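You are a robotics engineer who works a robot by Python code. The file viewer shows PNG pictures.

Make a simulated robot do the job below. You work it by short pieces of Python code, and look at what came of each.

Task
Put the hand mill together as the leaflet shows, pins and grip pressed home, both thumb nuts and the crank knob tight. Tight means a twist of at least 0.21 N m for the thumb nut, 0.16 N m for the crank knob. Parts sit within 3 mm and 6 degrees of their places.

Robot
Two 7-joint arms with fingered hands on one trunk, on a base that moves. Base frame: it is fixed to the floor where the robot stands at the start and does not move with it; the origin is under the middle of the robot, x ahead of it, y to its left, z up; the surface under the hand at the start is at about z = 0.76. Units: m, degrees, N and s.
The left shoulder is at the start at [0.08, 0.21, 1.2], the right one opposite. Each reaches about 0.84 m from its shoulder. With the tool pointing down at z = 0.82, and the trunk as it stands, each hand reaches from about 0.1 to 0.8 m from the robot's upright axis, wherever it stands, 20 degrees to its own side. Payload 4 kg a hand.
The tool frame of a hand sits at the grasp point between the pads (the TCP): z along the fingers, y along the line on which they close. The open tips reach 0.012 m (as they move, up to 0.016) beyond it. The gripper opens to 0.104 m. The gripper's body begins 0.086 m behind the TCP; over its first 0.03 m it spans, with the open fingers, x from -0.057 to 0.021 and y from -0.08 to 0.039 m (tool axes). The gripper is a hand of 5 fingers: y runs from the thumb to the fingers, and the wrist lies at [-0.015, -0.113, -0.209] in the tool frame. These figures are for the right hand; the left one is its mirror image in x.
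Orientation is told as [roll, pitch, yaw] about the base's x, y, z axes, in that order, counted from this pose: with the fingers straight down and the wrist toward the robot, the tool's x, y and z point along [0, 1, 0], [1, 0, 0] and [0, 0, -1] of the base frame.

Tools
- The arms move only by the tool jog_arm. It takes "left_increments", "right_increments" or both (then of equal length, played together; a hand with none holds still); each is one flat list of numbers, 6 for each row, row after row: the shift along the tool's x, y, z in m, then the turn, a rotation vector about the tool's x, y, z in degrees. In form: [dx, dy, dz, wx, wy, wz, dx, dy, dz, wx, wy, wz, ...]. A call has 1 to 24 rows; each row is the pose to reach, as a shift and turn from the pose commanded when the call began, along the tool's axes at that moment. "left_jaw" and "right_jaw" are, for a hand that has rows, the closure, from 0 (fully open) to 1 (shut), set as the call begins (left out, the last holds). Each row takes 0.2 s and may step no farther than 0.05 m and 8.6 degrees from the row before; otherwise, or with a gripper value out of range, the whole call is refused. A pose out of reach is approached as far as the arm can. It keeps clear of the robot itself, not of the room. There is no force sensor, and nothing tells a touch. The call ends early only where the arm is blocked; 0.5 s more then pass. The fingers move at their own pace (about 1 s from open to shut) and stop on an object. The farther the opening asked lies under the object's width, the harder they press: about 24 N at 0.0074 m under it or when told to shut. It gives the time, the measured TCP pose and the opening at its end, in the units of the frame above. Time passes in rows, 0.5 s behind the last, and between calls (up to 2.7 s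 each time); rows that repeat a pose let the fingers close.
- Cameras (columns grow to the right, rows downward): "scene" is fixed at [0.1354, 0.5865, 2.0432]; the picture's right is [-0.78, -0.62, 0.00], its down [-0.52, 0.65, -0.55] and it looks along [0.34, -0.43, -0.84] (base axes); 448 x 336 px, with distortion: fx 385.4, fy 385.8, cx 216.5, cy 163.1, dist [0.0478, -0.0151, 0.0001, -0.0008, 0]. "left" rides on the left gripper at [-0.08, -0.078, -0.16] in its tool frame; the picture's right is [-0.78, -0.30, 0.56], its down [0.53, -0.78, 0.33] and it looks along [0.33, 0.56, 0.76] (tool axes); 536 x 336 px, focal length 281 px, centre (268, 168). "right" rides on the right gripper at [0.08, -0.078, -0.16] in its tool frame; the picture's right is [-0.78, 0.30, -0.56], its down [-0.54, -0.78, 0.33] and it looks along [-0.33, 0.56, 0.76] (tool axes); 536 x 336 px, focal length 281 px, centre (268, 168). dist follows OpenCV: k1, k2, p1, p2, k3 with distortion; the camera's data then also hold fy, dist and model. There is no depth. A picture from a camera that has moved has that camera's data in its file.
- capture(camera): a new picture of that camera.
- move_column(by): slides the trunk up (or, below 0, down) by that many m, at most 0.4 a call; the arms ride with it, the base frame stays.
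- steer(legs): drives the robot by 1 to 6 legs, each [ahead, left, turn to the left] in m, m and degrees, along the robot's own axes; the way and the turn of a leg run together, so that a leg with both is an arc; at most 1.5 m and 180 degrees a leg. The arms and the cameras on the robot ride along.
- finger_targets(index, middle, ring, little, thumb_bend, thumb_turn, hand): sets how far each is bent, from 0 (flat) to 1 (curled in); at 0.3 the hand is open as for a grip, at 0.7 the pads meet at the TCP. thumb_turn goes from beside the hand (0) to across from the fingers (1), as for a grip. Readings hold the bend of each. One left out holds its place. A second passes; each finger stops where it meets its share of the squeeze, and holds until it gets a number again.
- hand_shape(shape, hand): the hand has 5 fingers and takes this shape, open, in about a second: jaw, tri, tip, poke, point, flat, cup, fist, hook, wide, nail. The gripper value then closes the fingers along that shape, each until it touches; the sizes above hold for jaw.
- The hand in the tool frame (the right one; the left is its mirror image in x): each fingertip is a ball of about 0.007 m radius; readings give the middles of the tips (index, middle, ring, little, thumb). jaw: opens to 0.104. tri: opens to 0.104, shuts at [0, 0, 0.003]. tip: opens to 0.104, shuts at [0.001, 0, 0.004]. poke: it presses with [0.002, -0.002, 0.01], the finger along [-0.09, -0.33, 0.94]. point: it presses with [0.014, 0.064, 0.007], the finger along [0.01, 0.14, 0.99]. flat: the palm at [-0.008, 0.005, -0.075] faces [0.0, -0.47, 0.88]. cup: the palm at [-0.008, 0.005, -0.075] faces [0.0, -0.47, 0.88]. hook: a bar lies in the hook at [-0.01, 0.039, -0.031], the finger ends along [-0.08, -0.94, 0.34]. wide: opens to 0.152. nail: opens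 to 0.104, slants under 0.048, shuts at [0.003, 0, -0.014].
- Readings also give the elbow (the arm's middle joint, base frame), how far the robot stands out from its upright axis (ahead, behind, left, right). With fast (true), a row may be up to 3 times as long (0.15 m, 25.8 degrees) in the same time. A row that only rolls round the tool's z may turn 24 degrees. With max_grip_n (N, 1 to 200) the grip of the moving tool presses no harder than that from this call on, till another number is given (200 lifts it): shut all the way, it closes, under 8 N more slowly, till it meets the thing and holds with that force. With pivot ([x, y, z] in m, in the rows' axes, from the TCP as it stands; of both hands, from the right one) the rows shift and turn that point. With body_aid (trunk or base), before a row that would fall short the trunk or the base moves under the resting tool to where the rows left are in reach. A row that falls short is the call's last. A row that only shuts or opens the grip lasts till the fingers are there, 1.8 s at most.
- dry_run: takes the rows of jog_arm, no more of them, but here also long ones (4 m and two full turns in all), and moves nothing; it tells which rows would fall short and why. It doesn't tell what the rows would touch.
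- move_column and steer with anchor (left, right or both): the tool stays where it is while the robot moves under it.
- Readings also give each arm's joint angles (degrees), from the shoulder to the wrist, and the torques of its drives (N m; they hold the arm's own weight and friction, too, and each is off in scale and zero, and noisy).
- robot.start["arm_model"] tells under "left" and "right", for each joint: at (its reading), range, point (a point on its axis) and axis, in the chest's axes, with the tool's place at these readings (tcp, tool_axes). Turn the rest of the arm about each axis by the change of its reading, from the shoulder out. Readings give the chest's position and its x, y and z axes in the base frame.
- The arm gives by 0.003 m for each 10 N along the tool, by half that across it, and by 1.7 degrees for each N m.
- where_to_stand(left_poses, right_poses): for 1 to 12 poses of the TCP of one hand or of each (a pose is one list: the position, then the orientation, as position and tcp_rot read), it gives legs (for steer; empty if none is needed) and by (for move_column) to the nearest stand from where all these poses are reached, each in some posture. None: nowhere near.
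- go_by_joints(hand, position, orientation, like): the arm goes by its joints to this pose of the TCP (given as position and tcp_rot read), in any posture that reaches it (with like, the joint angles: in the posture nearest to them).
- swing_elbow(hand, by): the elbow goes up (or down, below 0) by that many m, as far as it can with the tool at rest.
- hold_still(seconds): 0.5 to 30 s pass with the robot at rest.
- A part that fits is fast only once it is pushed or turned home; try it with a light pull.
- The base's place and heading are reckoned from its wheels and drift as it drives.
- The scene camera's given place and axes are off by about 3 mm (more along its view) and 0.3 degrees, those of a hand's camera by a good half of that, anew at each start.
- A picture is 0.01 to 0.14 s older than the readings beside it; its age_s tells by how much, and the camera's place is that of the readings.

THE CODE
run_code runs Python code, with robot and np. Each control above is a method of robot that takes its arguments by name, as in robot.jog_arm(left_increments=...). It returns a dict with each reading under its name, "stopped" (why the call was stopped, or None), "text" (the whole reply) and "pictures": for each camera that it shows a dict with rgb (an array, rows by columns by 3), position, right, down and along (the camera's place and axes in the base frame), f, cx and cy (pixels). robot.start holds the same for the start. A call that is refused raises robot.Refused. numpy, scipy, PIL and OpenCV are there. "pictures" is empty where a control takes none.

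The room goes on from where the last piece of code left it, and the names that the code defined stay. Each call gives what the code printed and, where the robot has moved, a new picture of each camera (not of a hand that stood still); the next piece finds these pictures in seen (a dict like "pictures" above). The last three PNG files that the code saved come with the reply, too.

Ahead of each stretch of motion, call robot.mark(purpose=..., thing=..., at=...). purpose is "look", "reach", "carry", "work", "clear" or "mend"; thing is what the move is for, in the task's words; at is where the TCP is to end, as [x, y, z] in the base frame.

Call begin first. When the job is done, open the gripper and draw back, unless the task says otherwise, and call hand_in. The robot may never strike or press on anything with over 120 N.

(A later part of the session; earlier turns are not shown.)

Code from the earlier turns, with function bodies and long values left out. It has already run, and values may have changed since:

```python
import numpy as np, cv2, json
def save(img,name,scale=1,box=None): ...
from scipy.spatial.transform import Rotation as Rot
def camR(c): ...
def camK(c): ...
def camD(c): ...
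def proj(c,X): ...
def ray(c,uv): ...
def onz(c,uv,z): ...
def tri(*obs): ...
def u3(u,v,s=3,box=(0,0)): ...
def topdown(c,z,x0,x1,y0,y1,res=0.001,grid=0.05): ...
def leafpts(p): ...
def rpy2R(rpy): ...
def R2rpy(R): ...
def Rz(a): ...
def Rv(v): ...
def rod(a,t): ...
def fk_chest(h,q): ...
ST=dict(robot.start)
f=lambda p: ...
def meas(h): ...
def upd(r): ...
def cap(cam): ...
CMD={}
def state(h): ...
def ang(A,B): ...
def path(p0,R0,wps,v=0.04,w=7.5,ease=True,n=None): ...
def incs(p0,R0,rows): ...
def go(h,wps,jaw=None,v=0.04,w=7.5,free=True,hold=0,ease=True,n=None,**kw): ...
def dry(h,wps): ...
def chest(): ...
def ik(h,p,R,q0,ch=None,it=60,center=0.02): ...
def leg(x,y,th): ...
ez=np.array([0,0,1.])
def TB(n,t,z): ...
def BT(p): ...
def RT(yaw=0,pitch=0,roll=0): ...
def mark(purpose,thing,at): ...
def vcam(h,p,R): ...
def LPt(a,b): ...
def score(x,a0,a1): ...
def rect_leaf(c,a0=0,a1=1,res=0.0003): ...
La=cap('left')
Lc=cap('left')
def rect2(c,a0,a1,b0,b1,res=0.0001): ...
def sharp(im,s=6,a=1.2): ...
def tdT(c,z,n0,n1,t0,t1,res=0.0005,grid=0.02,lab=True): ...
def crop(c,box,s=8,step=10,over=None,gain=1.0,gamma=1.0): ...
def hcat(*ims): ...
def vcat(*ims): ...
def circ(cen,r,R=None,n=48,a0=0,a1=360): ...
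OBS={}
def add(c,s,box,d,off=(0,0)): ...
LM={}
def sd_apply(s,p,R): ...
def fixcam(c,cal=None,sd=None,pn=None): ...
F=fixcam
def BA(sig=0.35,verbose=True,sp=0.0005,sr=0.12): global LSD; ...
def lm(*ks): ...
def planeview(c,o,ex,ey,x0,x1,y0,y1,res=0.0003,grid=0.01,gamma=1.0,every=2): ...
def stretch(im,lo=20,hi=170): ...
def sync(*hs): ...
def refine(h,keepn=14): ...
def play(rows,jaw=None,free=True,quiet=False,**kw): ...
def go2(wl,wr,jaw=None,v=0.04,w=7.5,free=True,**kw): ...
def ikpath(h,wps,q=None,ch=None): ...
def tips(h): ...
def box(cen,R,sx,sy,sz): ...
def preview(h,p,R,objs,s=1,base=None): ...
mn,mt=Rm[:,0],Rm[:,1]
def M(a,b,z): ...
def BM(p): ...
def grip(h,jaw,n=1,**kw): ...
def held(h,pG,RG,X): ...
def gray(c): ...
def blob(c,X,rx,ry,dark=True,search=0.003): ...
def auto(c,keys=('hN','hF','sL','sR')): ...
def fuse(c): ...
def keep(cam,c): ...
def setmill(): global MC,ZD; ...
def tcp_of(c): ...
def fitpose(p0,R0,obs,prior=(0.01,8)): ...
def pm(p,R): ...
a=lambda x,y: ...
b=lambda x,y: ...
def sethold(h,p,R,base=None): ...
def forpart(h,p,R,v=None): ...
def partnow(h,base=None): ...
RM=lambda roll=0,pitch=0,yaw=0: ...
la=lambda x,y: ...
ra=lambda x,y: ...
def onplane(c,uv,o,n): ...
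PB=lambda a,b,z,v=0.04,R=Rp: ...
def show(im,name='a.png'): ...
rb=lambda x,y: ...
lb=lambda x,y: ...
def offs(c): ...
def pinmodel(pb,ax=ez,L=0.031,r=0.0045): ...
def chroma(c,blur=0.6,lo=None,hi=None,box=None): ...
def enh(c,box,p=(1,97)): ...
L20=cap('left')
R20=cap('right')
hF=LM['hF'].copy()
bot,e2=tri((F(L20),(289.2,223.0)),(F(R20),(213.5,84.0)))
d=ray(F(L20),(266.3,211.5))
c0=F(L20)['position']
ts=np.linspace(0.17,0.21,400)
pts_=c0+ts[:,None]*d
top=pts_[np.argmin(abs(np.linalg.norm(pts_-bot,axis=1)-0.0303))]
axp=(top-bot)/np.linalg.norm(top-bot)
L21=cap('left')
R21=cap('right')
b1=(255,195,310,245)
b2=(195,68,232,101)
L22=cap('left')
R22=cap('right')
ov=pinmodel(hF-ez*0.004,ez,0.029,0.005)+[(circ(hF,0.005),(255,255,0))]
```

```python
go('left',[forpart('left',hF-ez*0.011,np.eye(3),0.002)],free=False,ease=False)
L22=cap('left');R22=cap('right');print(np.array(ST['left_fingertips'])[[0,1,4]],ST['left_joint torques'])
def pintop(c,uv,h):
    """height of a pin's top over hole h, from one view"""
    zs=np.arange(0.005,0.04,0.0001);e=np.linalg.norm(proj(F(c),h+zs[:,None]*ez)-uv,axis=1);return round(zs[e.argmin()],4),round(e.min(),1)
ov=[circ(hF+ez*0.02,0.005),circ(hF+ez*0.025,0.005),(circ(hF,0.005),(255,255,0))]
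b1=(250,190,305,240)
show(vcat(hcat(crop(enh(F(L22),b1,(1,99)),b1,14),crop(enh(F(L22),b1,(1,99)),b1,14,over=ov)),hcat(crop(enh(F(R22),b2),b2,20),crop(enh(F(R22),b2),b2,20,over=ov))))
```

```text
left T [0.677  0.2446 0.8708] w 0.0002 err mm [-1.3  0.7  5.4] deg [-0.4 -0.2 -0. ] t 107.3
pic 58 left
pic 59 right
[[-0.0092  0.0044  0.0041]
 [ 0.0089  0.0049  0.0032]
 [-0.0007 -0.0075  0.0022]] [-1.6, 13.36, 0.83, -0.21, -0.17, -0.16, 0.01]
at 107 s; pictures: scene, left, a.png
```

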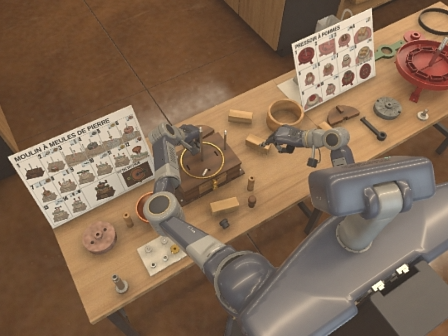

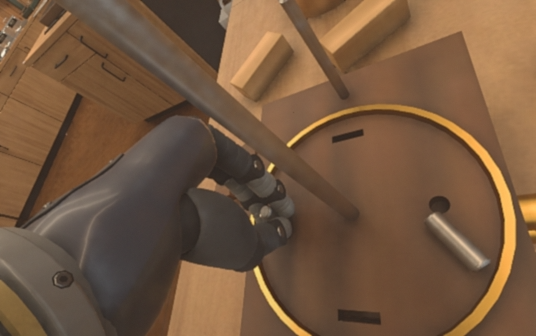

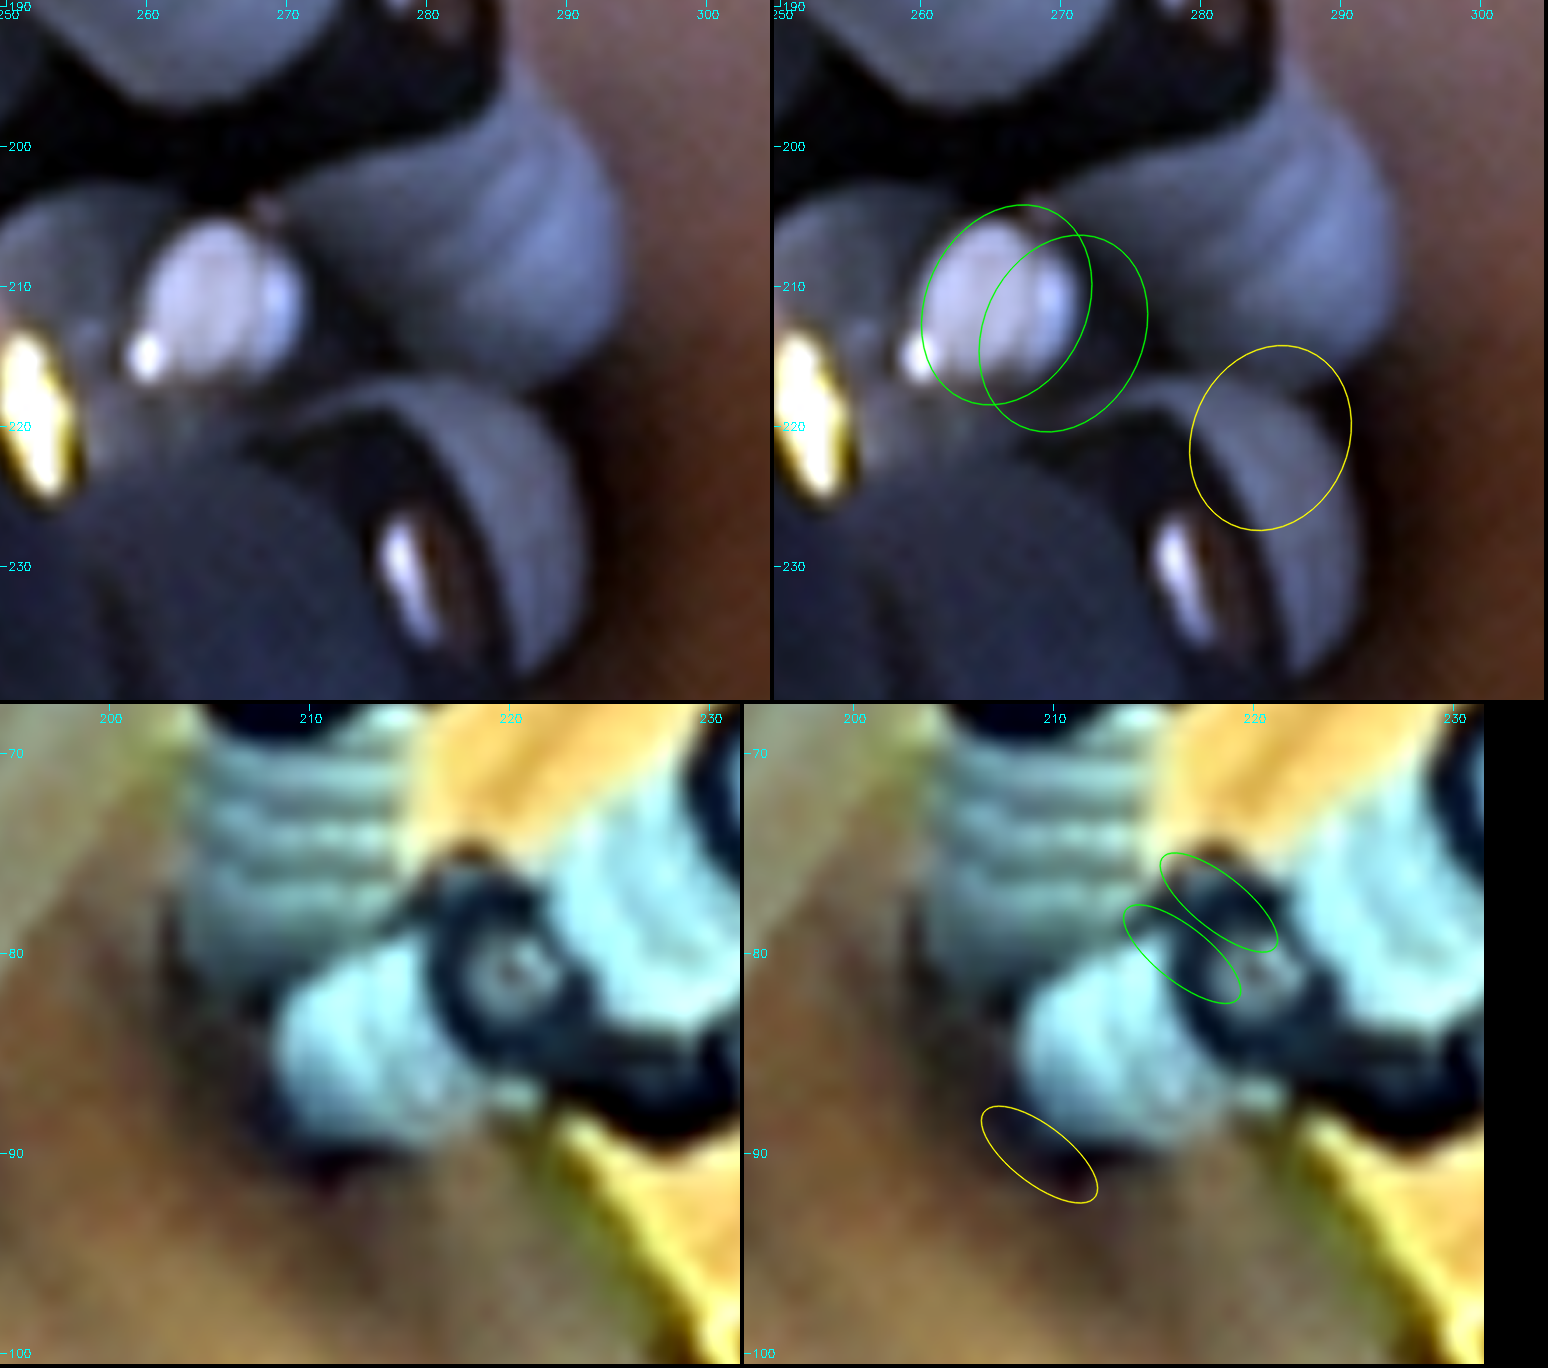

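```python
p,R=CMD['left']
go('left',[(p+ez*0.005,R)],free=False)
grip('left',0.78)
go('left',[(hF+ez*0.055,RT(-66,-8))],v=0.02)
L23=cap('left');R23=cap('right')
upd(robot.hand_shape(shape='poke',hand='left'));upd(robot.hold_still(seconds=0.5));print(np.array(ST['left_fingertips']))
ov=[circ(hF+ez*0.025,0.005),(circ(hF,0.005),(255,255,0))]
u=proj(F(L23),hF+ez*0.015);b1=(u[0]-28,u[1]-25,u[0]+28,u[1]+25)
show(vcat(hcat(crop(enh(F(L23),b1,(1,99)),b1,14),crop(enh(F(L23),b1,(1,99)),b1,14,over=ov)),hcat(crop(enh(F(R23),b2),b2,20),crop(enh(F(R23),b2),b2,20,over=ov))))
```

```text
left T [0.677  0.2447 0.8712] w 0.0 err mm [-1.3  0.8  0.8] deg [-0.1  0.  -0. ] t 107.8
left grip w 0.0233 bend [0.61, 0.61, 0.95, 0.96, 0.61, 1.0] err [-1.6  0.4  0.3] t 109.1
[[-0.0089  0.0189  0.0039]
 [ 0.0088  0.0188  0.0033]
 [ 0.024  -0.0061 -0.0563]
 [ 0.0368 -0.0088 -0.0626]
 [ 0.0007 -0.0203  0.0028]]
left T [0.6757 0.2438 0.9099] w 0.0231 err mm [-2.2  2.3  1.1] deg [ 0.1  0.2 -0. ] t 110.1
pic 60 left
pic 61 right
[[-0.0024 -0.0005  0.0035]
 [ 0.0091 -0.0038 -0.0465]
 [ 0.0248 -0.0064 -0.0544]
 [ 0.0372 -0.0084 -0.0605]
 [-0.006  -0.0026 -0.0407]]
at 112 s; pictures: scene, left, a.png
```

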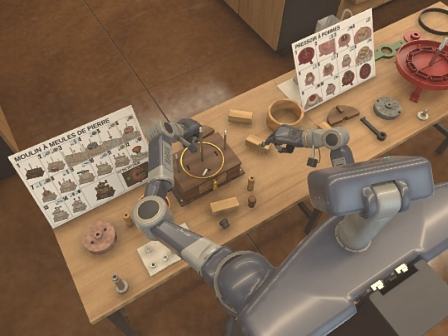

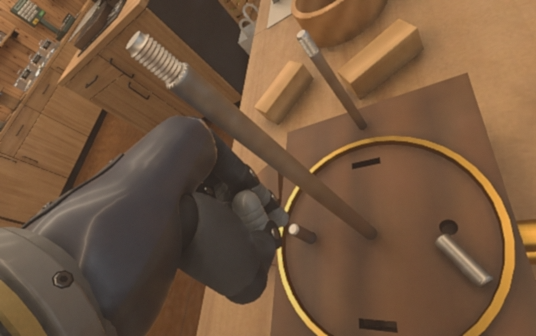

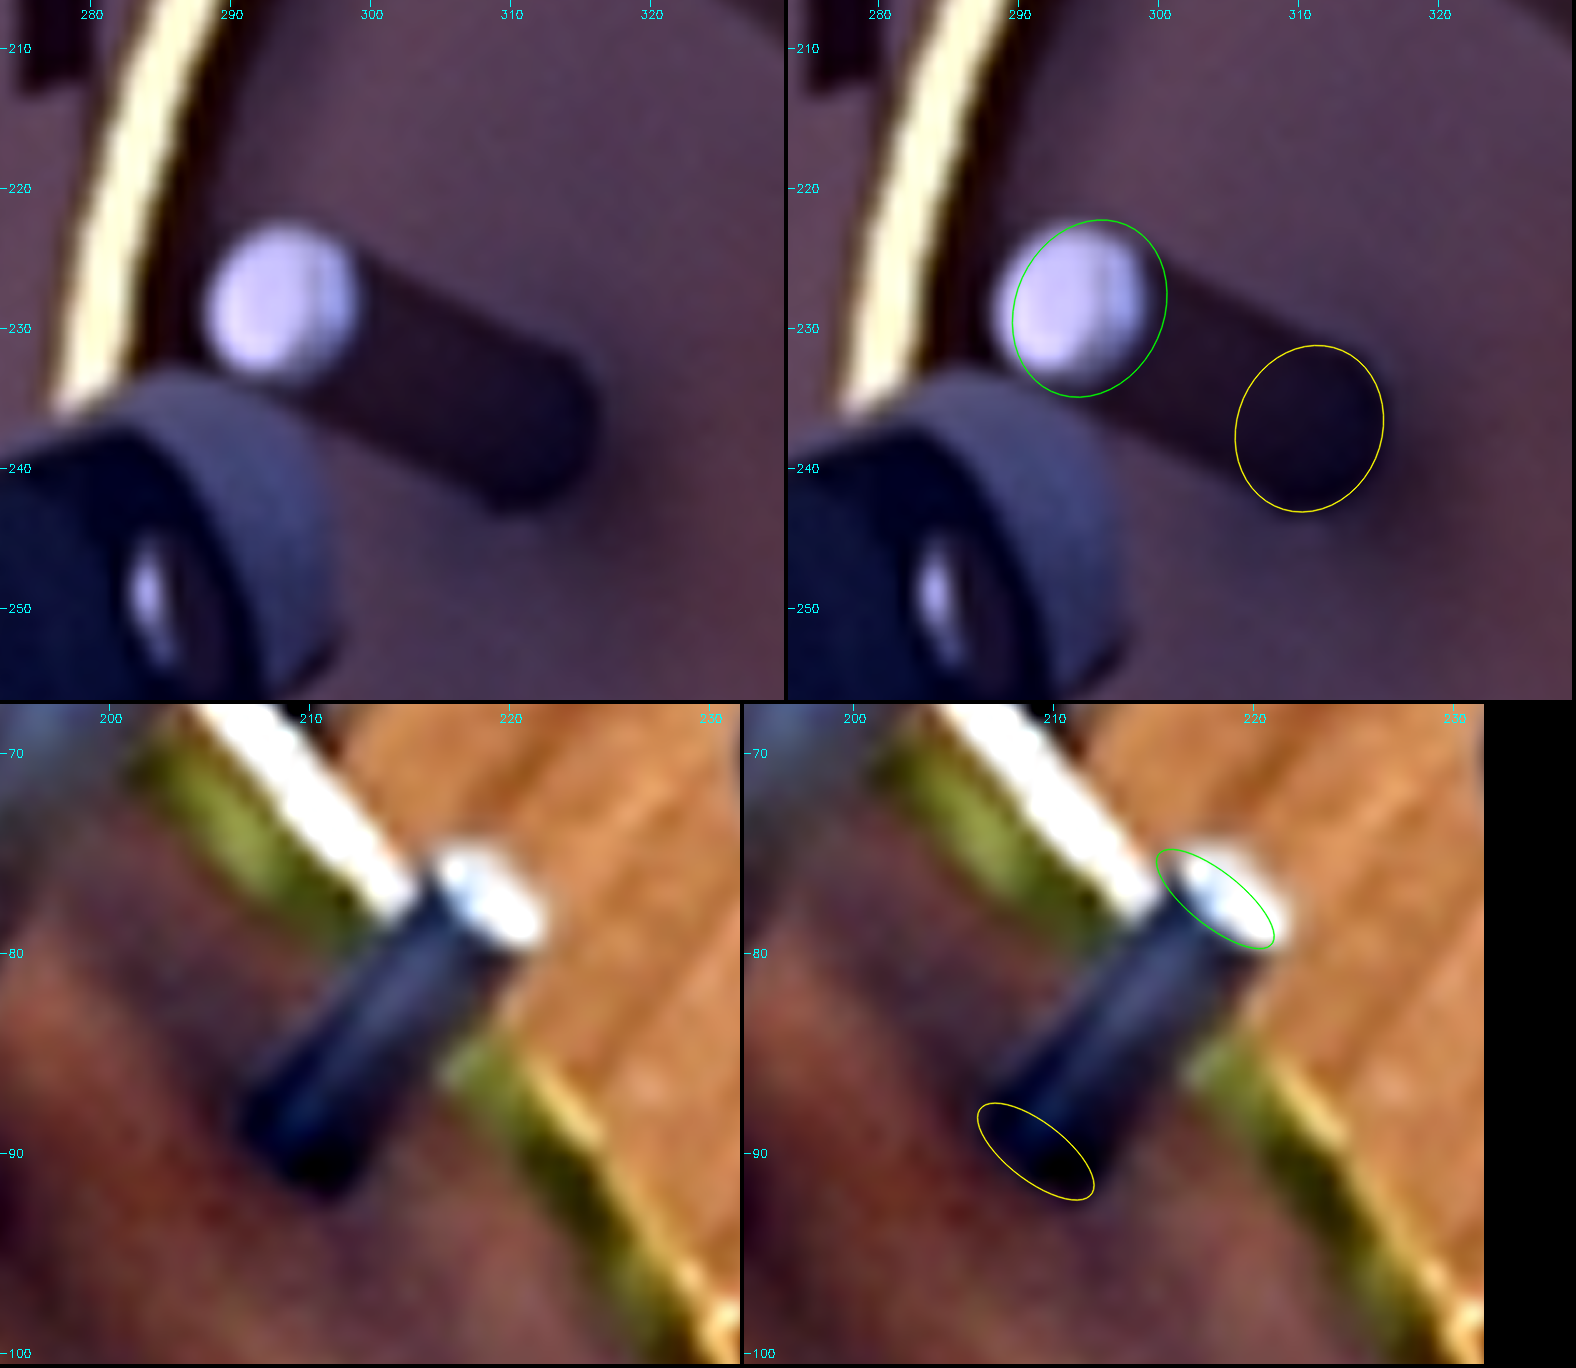

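```python
auto(L23,('sR','sL'));auto(R23,('sL','sR','hN'));BA(sp=0.0005,sr=0.08,verbose=False);setmill();hF=LM['hF'].copy();hN=LM['hN'].copy()
oL=offs(L23);print('offs',BT(oL))
ballL=np.array([-0.0024,-0.0005,0.0035]);Rpk=RT(-66,-14)
PK=lambda h,z,v,R=None,o=None:(h+ez*(z+0.007)-(Rpk if R is None else R)@ballL-(oL if o is None else o)*[1,1,0],Rpk if R is None else R,v)
def ballz(h):
    p,R=meas('left');b=p+R@np.array(ST['left_fingertips'][0]);print('  ball rel',(BT(b-h)*1000-[0,0,7]).round(1),'tip',ST['left_fingertips'][0],'tq',ST['left_joint torques'])
go('left',[PK(hF,0.029,0.012)],free=False);ballz(hF)
L24=cap('left');R24=cap('right')
p,R=tcp_of(L24);ov=[(p+R@ballL,(255,0,0)),(hF+ez*0.036,(0,255,0))]
b1=(250,190,310,245)
show(hcat(crop(enh(F(L24),b1,(1,99)),b1,14,over=ov),crop(enh(F(R24),(195,55,240,101)),(195,55,240,101),17,over=ov)))
```

```text
60 sR [365.1 162.5] off mm [-0.5  0.3  0. ] contrast 57 area 0.98 was None
61 sL [162.   56.7] off mm [1.3 1.2 0. ] contrast 41 area 0.88 was None
61 sR [210.3 120.6] off mm [1.1 0.4 0. ] contrast 47 area 0.92 was None
61 hN [154.4  84.7] off mm [1.3 1.8 0. ] contrast 32 area 1.13 was None
 big 10 bLN [-0.5  1. ]
rms px 0.2173410971282106 prior rms 0.4391182852888902
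mill [0.6287 0.2408 0.854 ]
offs [-0.0008  0.0013  0.0012]
left T [0.6795 0.243  0.8946] w 0.0001 err mm [-1.2  1.5  1.2] deg [ 0.1  0.  -0.1] t 113.0
  ball rel [-0.4  0.3 30.1] tip [-0.0024, -0.0005, 0.0035] tq [-0.96, 17.64, 3.3, 1.23, 0.78, 0.47, -0.02]
pic 62 left
pic 63 right
at 113 s; pictures: scene, left, a.png
```

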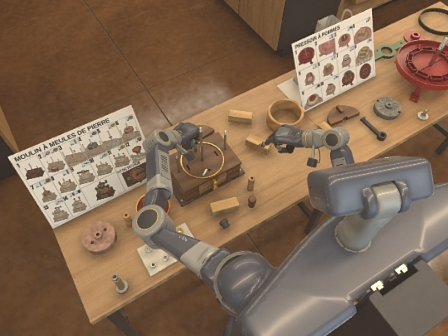

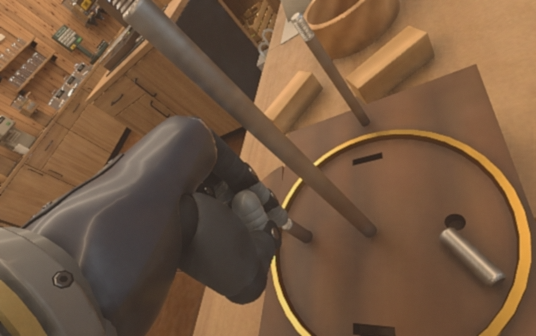

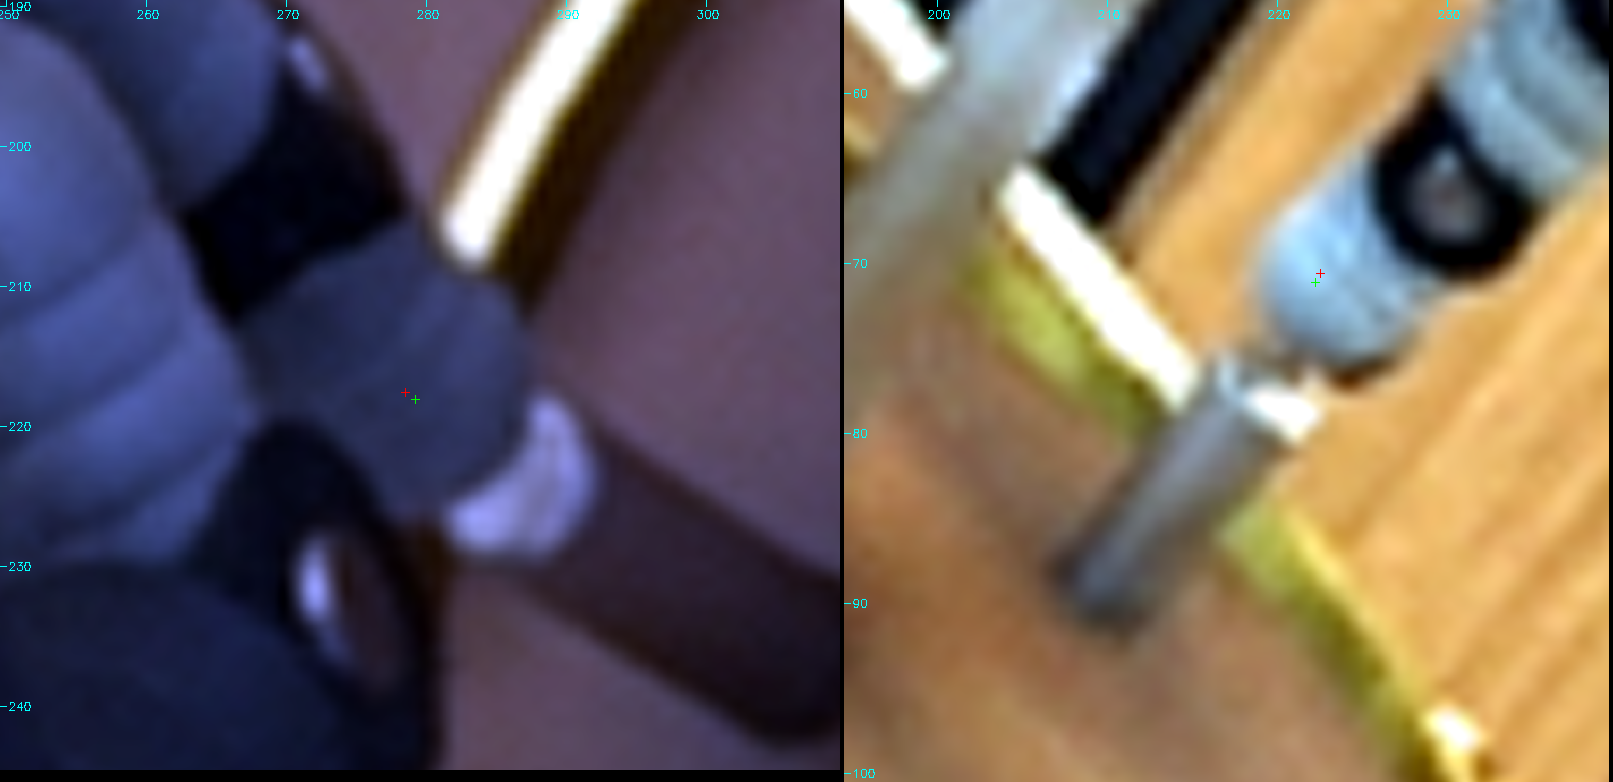

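```python
oL=oL-mt*0.0008
for z in (0.016,0.009):
    go('left',[PK(hF,z,0.004)],free=False,ease=False);ballz(hF)
L24=cap('left');R24=cap('right')
ov=[circ(hF+ez*0.02,0.005),(circ(hF,0.005),(255,255,0))]
show(hcat(crop(enh(F(L24),b1,(1,99)),b1,14,over=ov),crop(enh(F(R24),(195,60,235,101)),(195,60,235,101),19,over=ov)))
```

```text
left T [0.6812 0.2416 0.8868] w 0.0001 err mm [ 0.5 -0.7  6.4] deg [-0.3 -0.3 -0.1] t 114.2
  ball rel [ 3.2 -3.7 22.2] tip [-0.0017, 0.0025, 0.0044] tq [-0.2, 12.34, 0.41, -1.24, -0.72, -0.19, -0.23]
left T [0.6819 0.2418 0.8842] w 0.0001 err mm [ 1.1 -0.4 10.8] deg [-0.4 -0.3  0. ] t 115.1
  ball rel [ 0.3  0.9 20.6] tip [-0.0032, -0.0026, 0.0021] tq [-0.31, 10.8, -1.09, -1.09, -1.29, -0.39, -0.12]
pic 64 left
pic 65 right
at 115 s; pictures: scene, left, a.png
```

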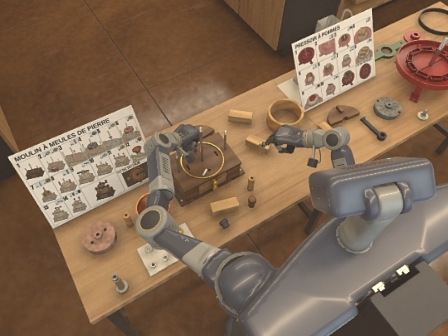

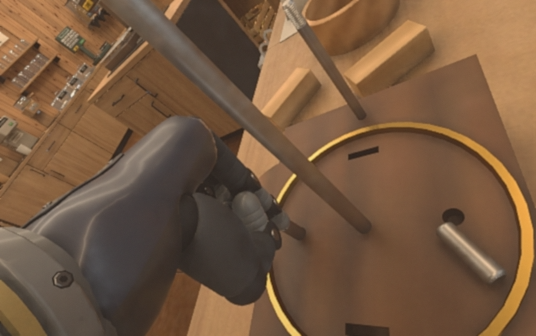

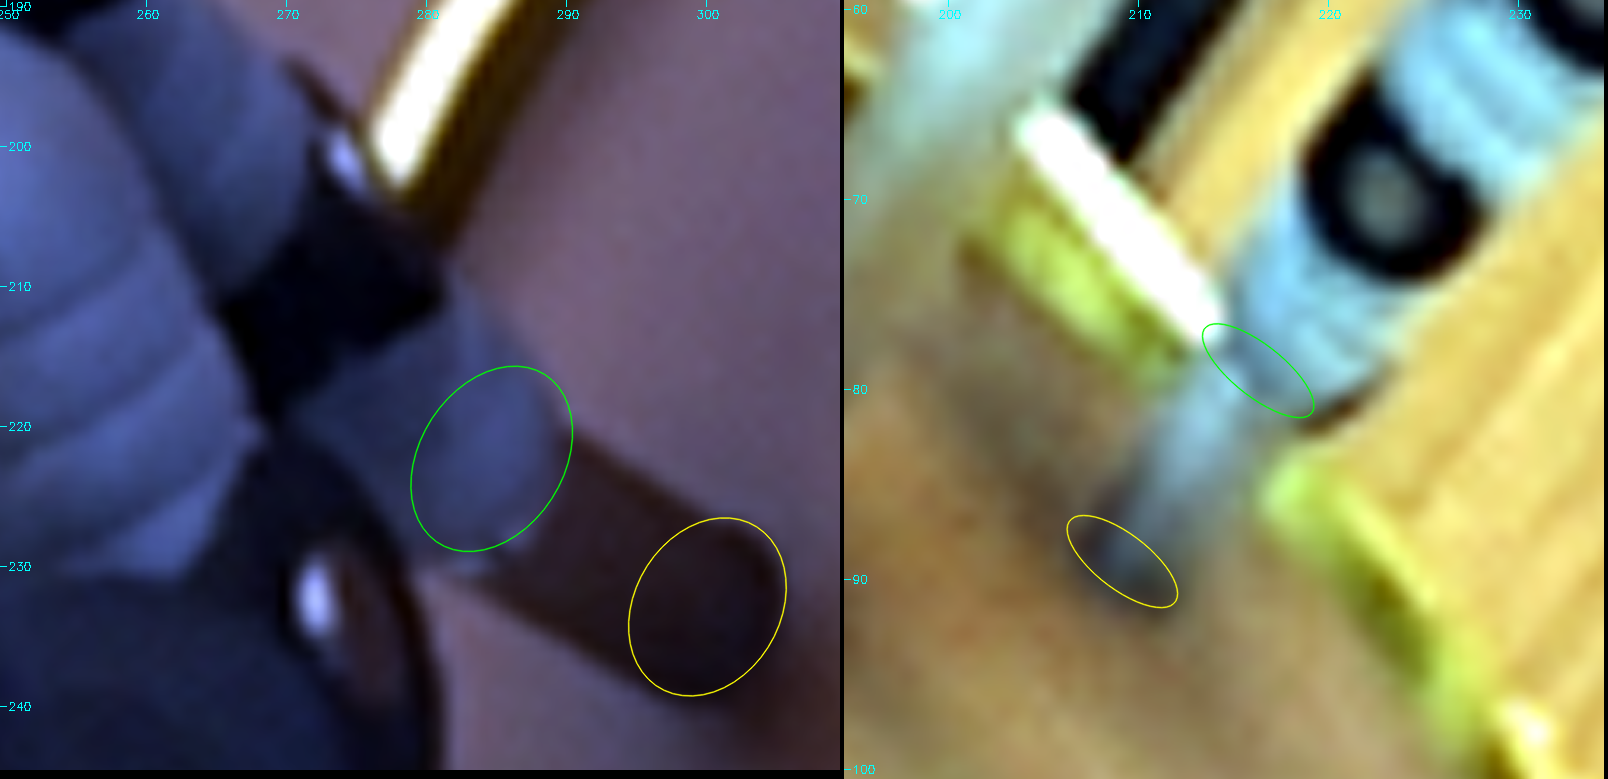

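```python
def jac(h,pt=None):
    cp,cR=chest();p,R,P_,A_=fk_chest(h,ST[h+'_joint angles'])
    if pt is not None: p=p+R@pt
    return np.vstack([cR@np.cross(A_,p-P_).T,cR@A_.T])
def force(h,t0,pt=None,t1=None):
    """force that the tool puts on the world, from the change in joint torques"""
    d=np.array(ST[h+'_joint torques'] if t1 is None else t1)-np.array(t0);w=1/np.array([1,1,.7,.7,.2,.2,.1])
    J=jac(h,pt)[:3];Fv=np.linalg.lstsq(J.T*w[:,None],d*w,rcond=None)[0];return BT(Fv).round(1),(J.T@Fv-d).round(1)
T0=[-0.96,17.64,3.3,1.23,0.78,0.47,-0.02]
print(force('left',T0),force('left',T0,t1=[-0.2,12.34,0.41,-1.24,-0.72,-0.19,-0.23]));print(jac('left')[:3].round(2),ST['left_bend'],ST['chest position'],ST['chest axes'])
```

```text
(array([ -0.6,   1.8, -13.5]), array([ 0.3, -0.3, -0.1, -0.3,  0.1, -0. , -0.1])) (array([-0.3,  2. , -9.9]), array([ 0.3,  0.1, -0.4,  0.3, -0. ,  0.1,  0.1]))
[[ 0.38  0.31  0.09 -0.32 -0.09  0.22 -0.03]
 [ 0.49 -0.03 -0.14 -0.26 -0.13 -0.07 -0.01]
 [ 0.    0.53  0.31  0.15  0.12  0.06  0.01]] [0.71, 0.93, 0.95, 0.96, 1.0, 1.0] [0.0847, 0.2025, 1.1974] [[0.9393, -0.3432, -0.0008], [0.3432, 0.9393, 0.0005], [0.0006, -0.0007, 1.0]]
at 115 s; pictures: none, as the robot has not moved
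```

```python
for z in (0.001,-0.007):
    go('left',[PK(hF,z,0.004)],free=False,ease=False);ballz(hF);print('  F',force('left',T0)[0])
L24=cap('left');R24=cap('right')
ov=[circ(hF+ez*0.02,0.005),(circ(hF,0.005),(255,255,0))]
show(hcat(crop(enh(F(L24),b1,(1,99)),b1,14,over=ov),crop(enh(F(R24),(195,60,235,101)),(195,60,235,101),19,over=ov)))
```

```text
left T [0.6811 0.2412 0.8835] w 0.0001 err mm [ 0.3 -1.1 18.1] deg [-0.7 -0.3  0.1] t 115.9
  ball rel [ 0.6 -0.2 20. ] tip [-0.0023, -0.0017, 0.0022] tq [-0.77, 3.42, -4.1, -3.13, -2.67, -0.8, -0.39]
  F [  0.8   0.4 -26.5]
left T [0.6803 0.2401 0.883 ] w 0.0001 err mm [-0.5 -2.2 25.6] deg [-1.2 -0.8  0.2] t 117.0
  ball rel [ 0.8 -2.9 18.4] tip [-0.0021, -0.0002, 0.0037] tq [-0.04, -2.16, -8.01, -4.51, -4.38, -1.31, -0.49]
  F [  0.7   1.4 -37.6]
pic 66 left
pic 67 right
at 117 s; pictures: scene, a.png
```

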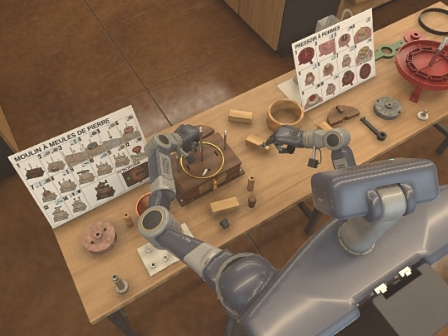

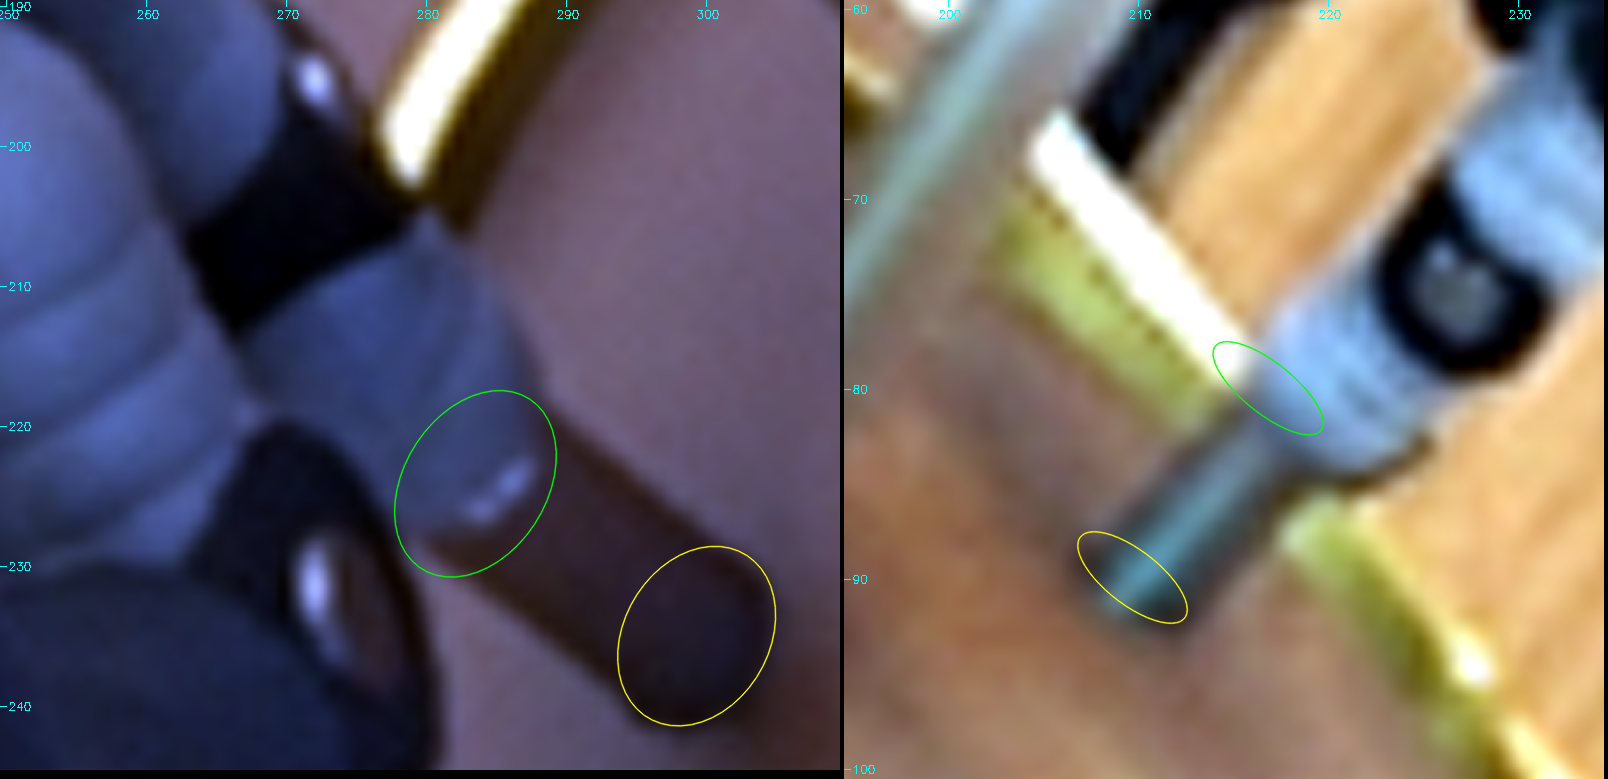

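```python
mark('clear','pin',hF+ez*0.07)
go('left',[PK(hF,0.022,0.012),PK(hF+mt*0.004,0.055,0.02)])
L25=cap('left');R25=cap('right');auto(L25,('sR','sL'));auto(R25,('sL','sR','hN'));BA(sp=0.0005,sr=0.08,verbose=False);setmill();hF=LM['hF'].copy();hN=LM['hN'].copy()
ov=[circ(hF+ez*0.02,0.0037),circ(hF+ez*0.0187,0.005),(circ(hF,0.005),(255,255,0))]
u=proj(F(L25),hF+ez*0.012);b1=(u[0]-22,u[1]-18,u[0]+22,u[1]+18);b2=(198,72,228,98)
show(vcat(hcat(crop(enh(F(L25),b1,(1,99.5)),b1,18),crop(enh(F(L25),b1,(1,99.5)),b1,18,over=ov)),hcat(crop(enh(F(R25),b2,(1,99.5)),b2,25),crop(enh(F(R25),b2,(1,99.5)),b2,25,over=ov))))
```

```text
left T [0.6816 0.2471 0.9199] w 0.0001 err mm [0.9 0.8 0.5] deg [-0.  -0.  -0.1] t 119.1
pic 68 left
pic 69 right
68 sR [379.6 170.9] off mm [-0.   0.3  0. ] contrast 57 area 0.97 was None
69 sL [161.9  57. ] off mm [-0.1 -0.9  0. ] contrast 40 area 0.90 was None
69 sR [210.3 120.9] off mm [-0.1 -0.7  0. ] contrast 52 area 0.86 was None
69 hN [154.2  84.8] off mm [0.3 0.8 0. ] contrast 32 area 1.16 was None
 big 10 bLN [-0.5  1. ]
rms px 0.21799692906618828 prior rms 0.4274845639226118
mill [0.6287 0.2408 0.854 ]
at 119 s; pictures: scene, right, left, a.png
```

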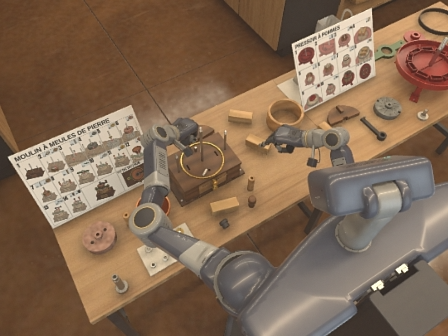

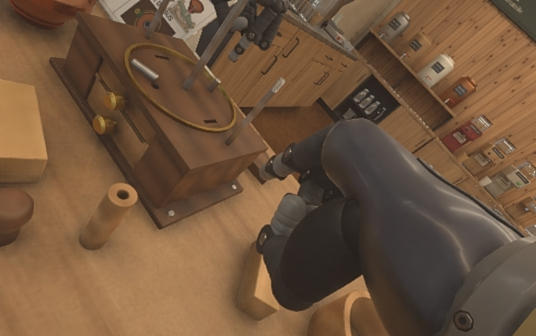

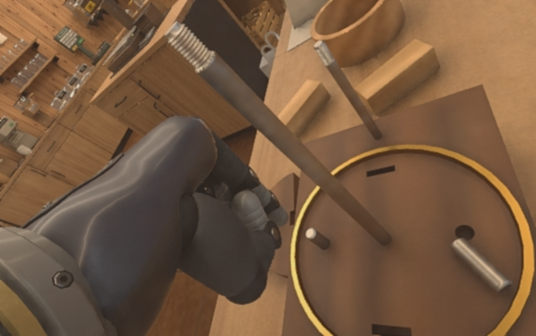

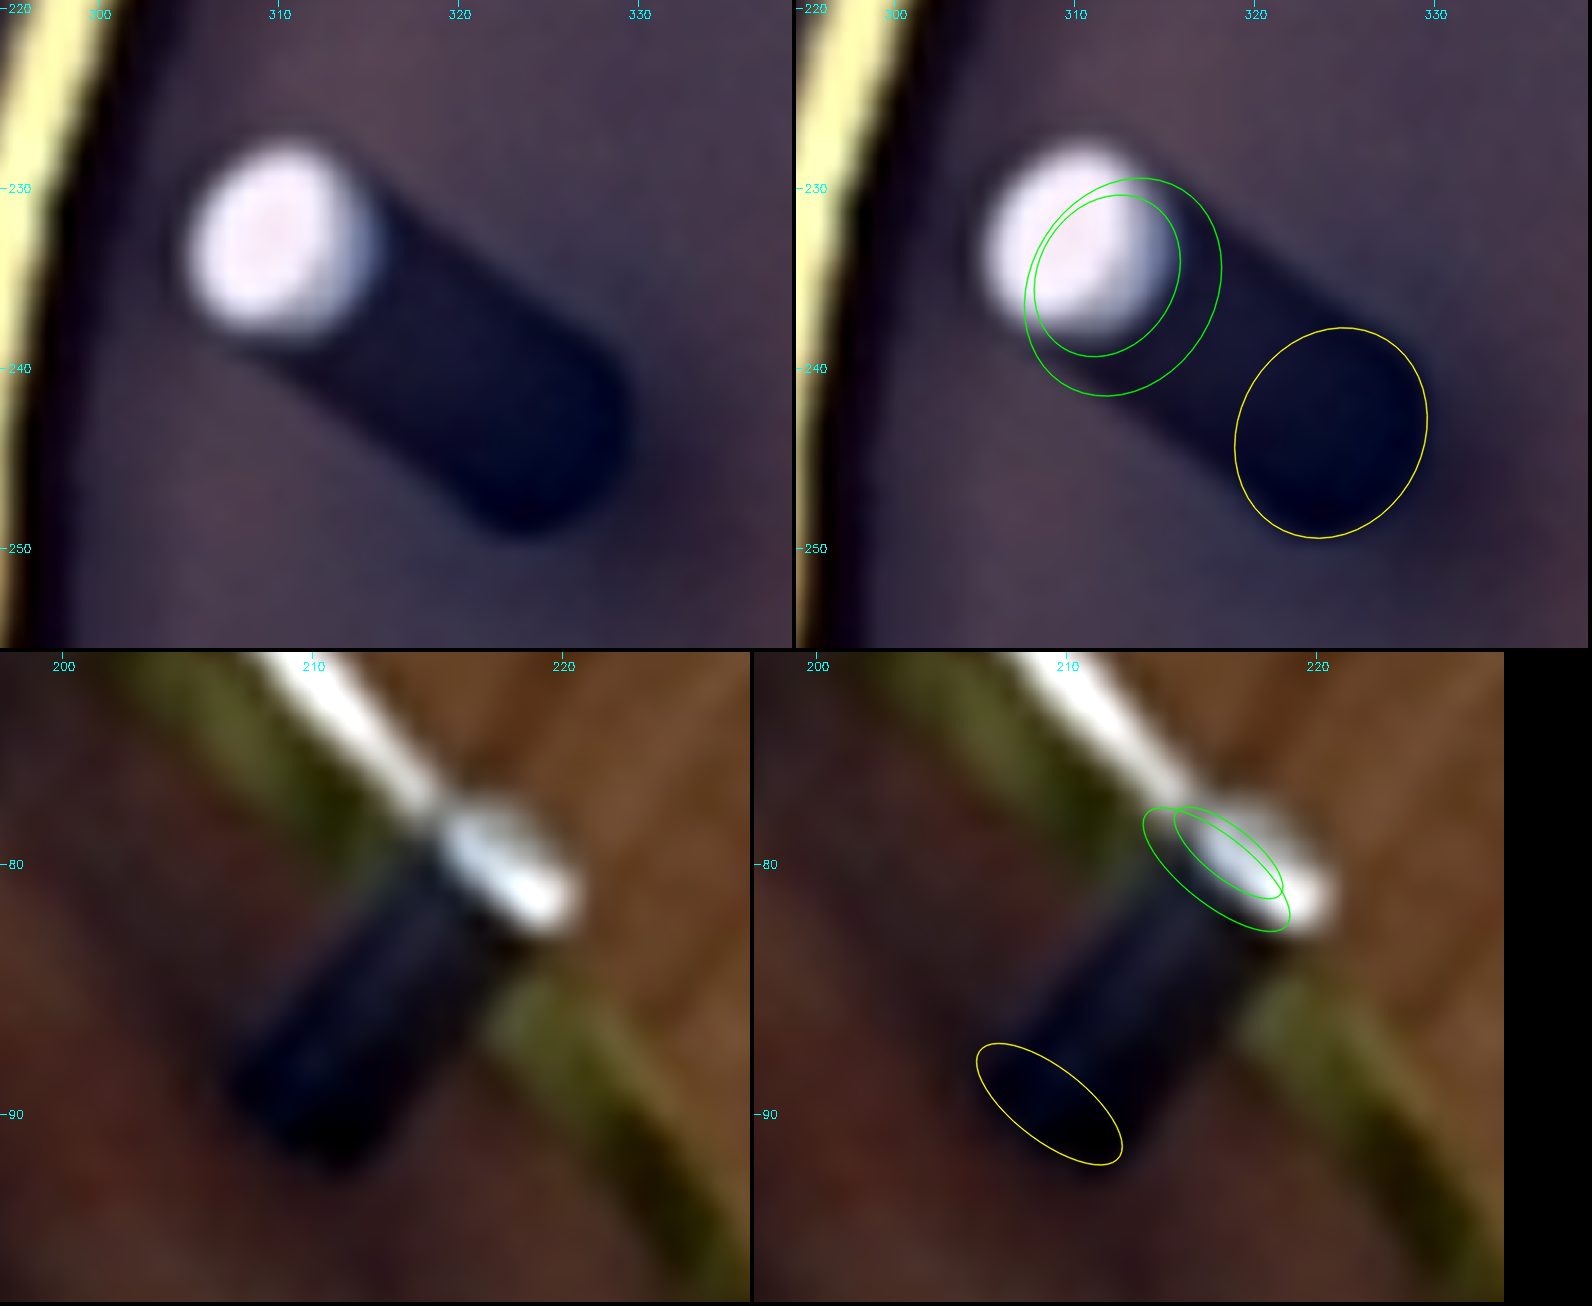

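```python
X,e=tri((F(L25),(309.0,232.7)),(F(R25),(217.7,79.3)));print(BT(X-hF)*1000,e)
X,e=tri((F(L23),(293.2,228.0)),(F(R23),(219.1,76.7)));print(BT(X-hF)*1000,e)
show(vcat(hcat(sharp(rect2(Lc,0.205,0.272,0.05,0.122,0.00008),8,1.0),sharp(rect2(La,0.205,0.255,0.05,0.122,0.00008),8,1.0)),sharp(rect2(La,0.138,0.205,0.05,0.122,0.00008),8,1.0)))
```

```text
[ 1.2723 -0.954  21.566 ] [[0.5, 0.3], [0.3, -0.0]]
[ 1.3169 -0.1733 25.6869] [[0.3, 0.2], [0.2, -0.0]]
at 119 s; pictures: a.png
```

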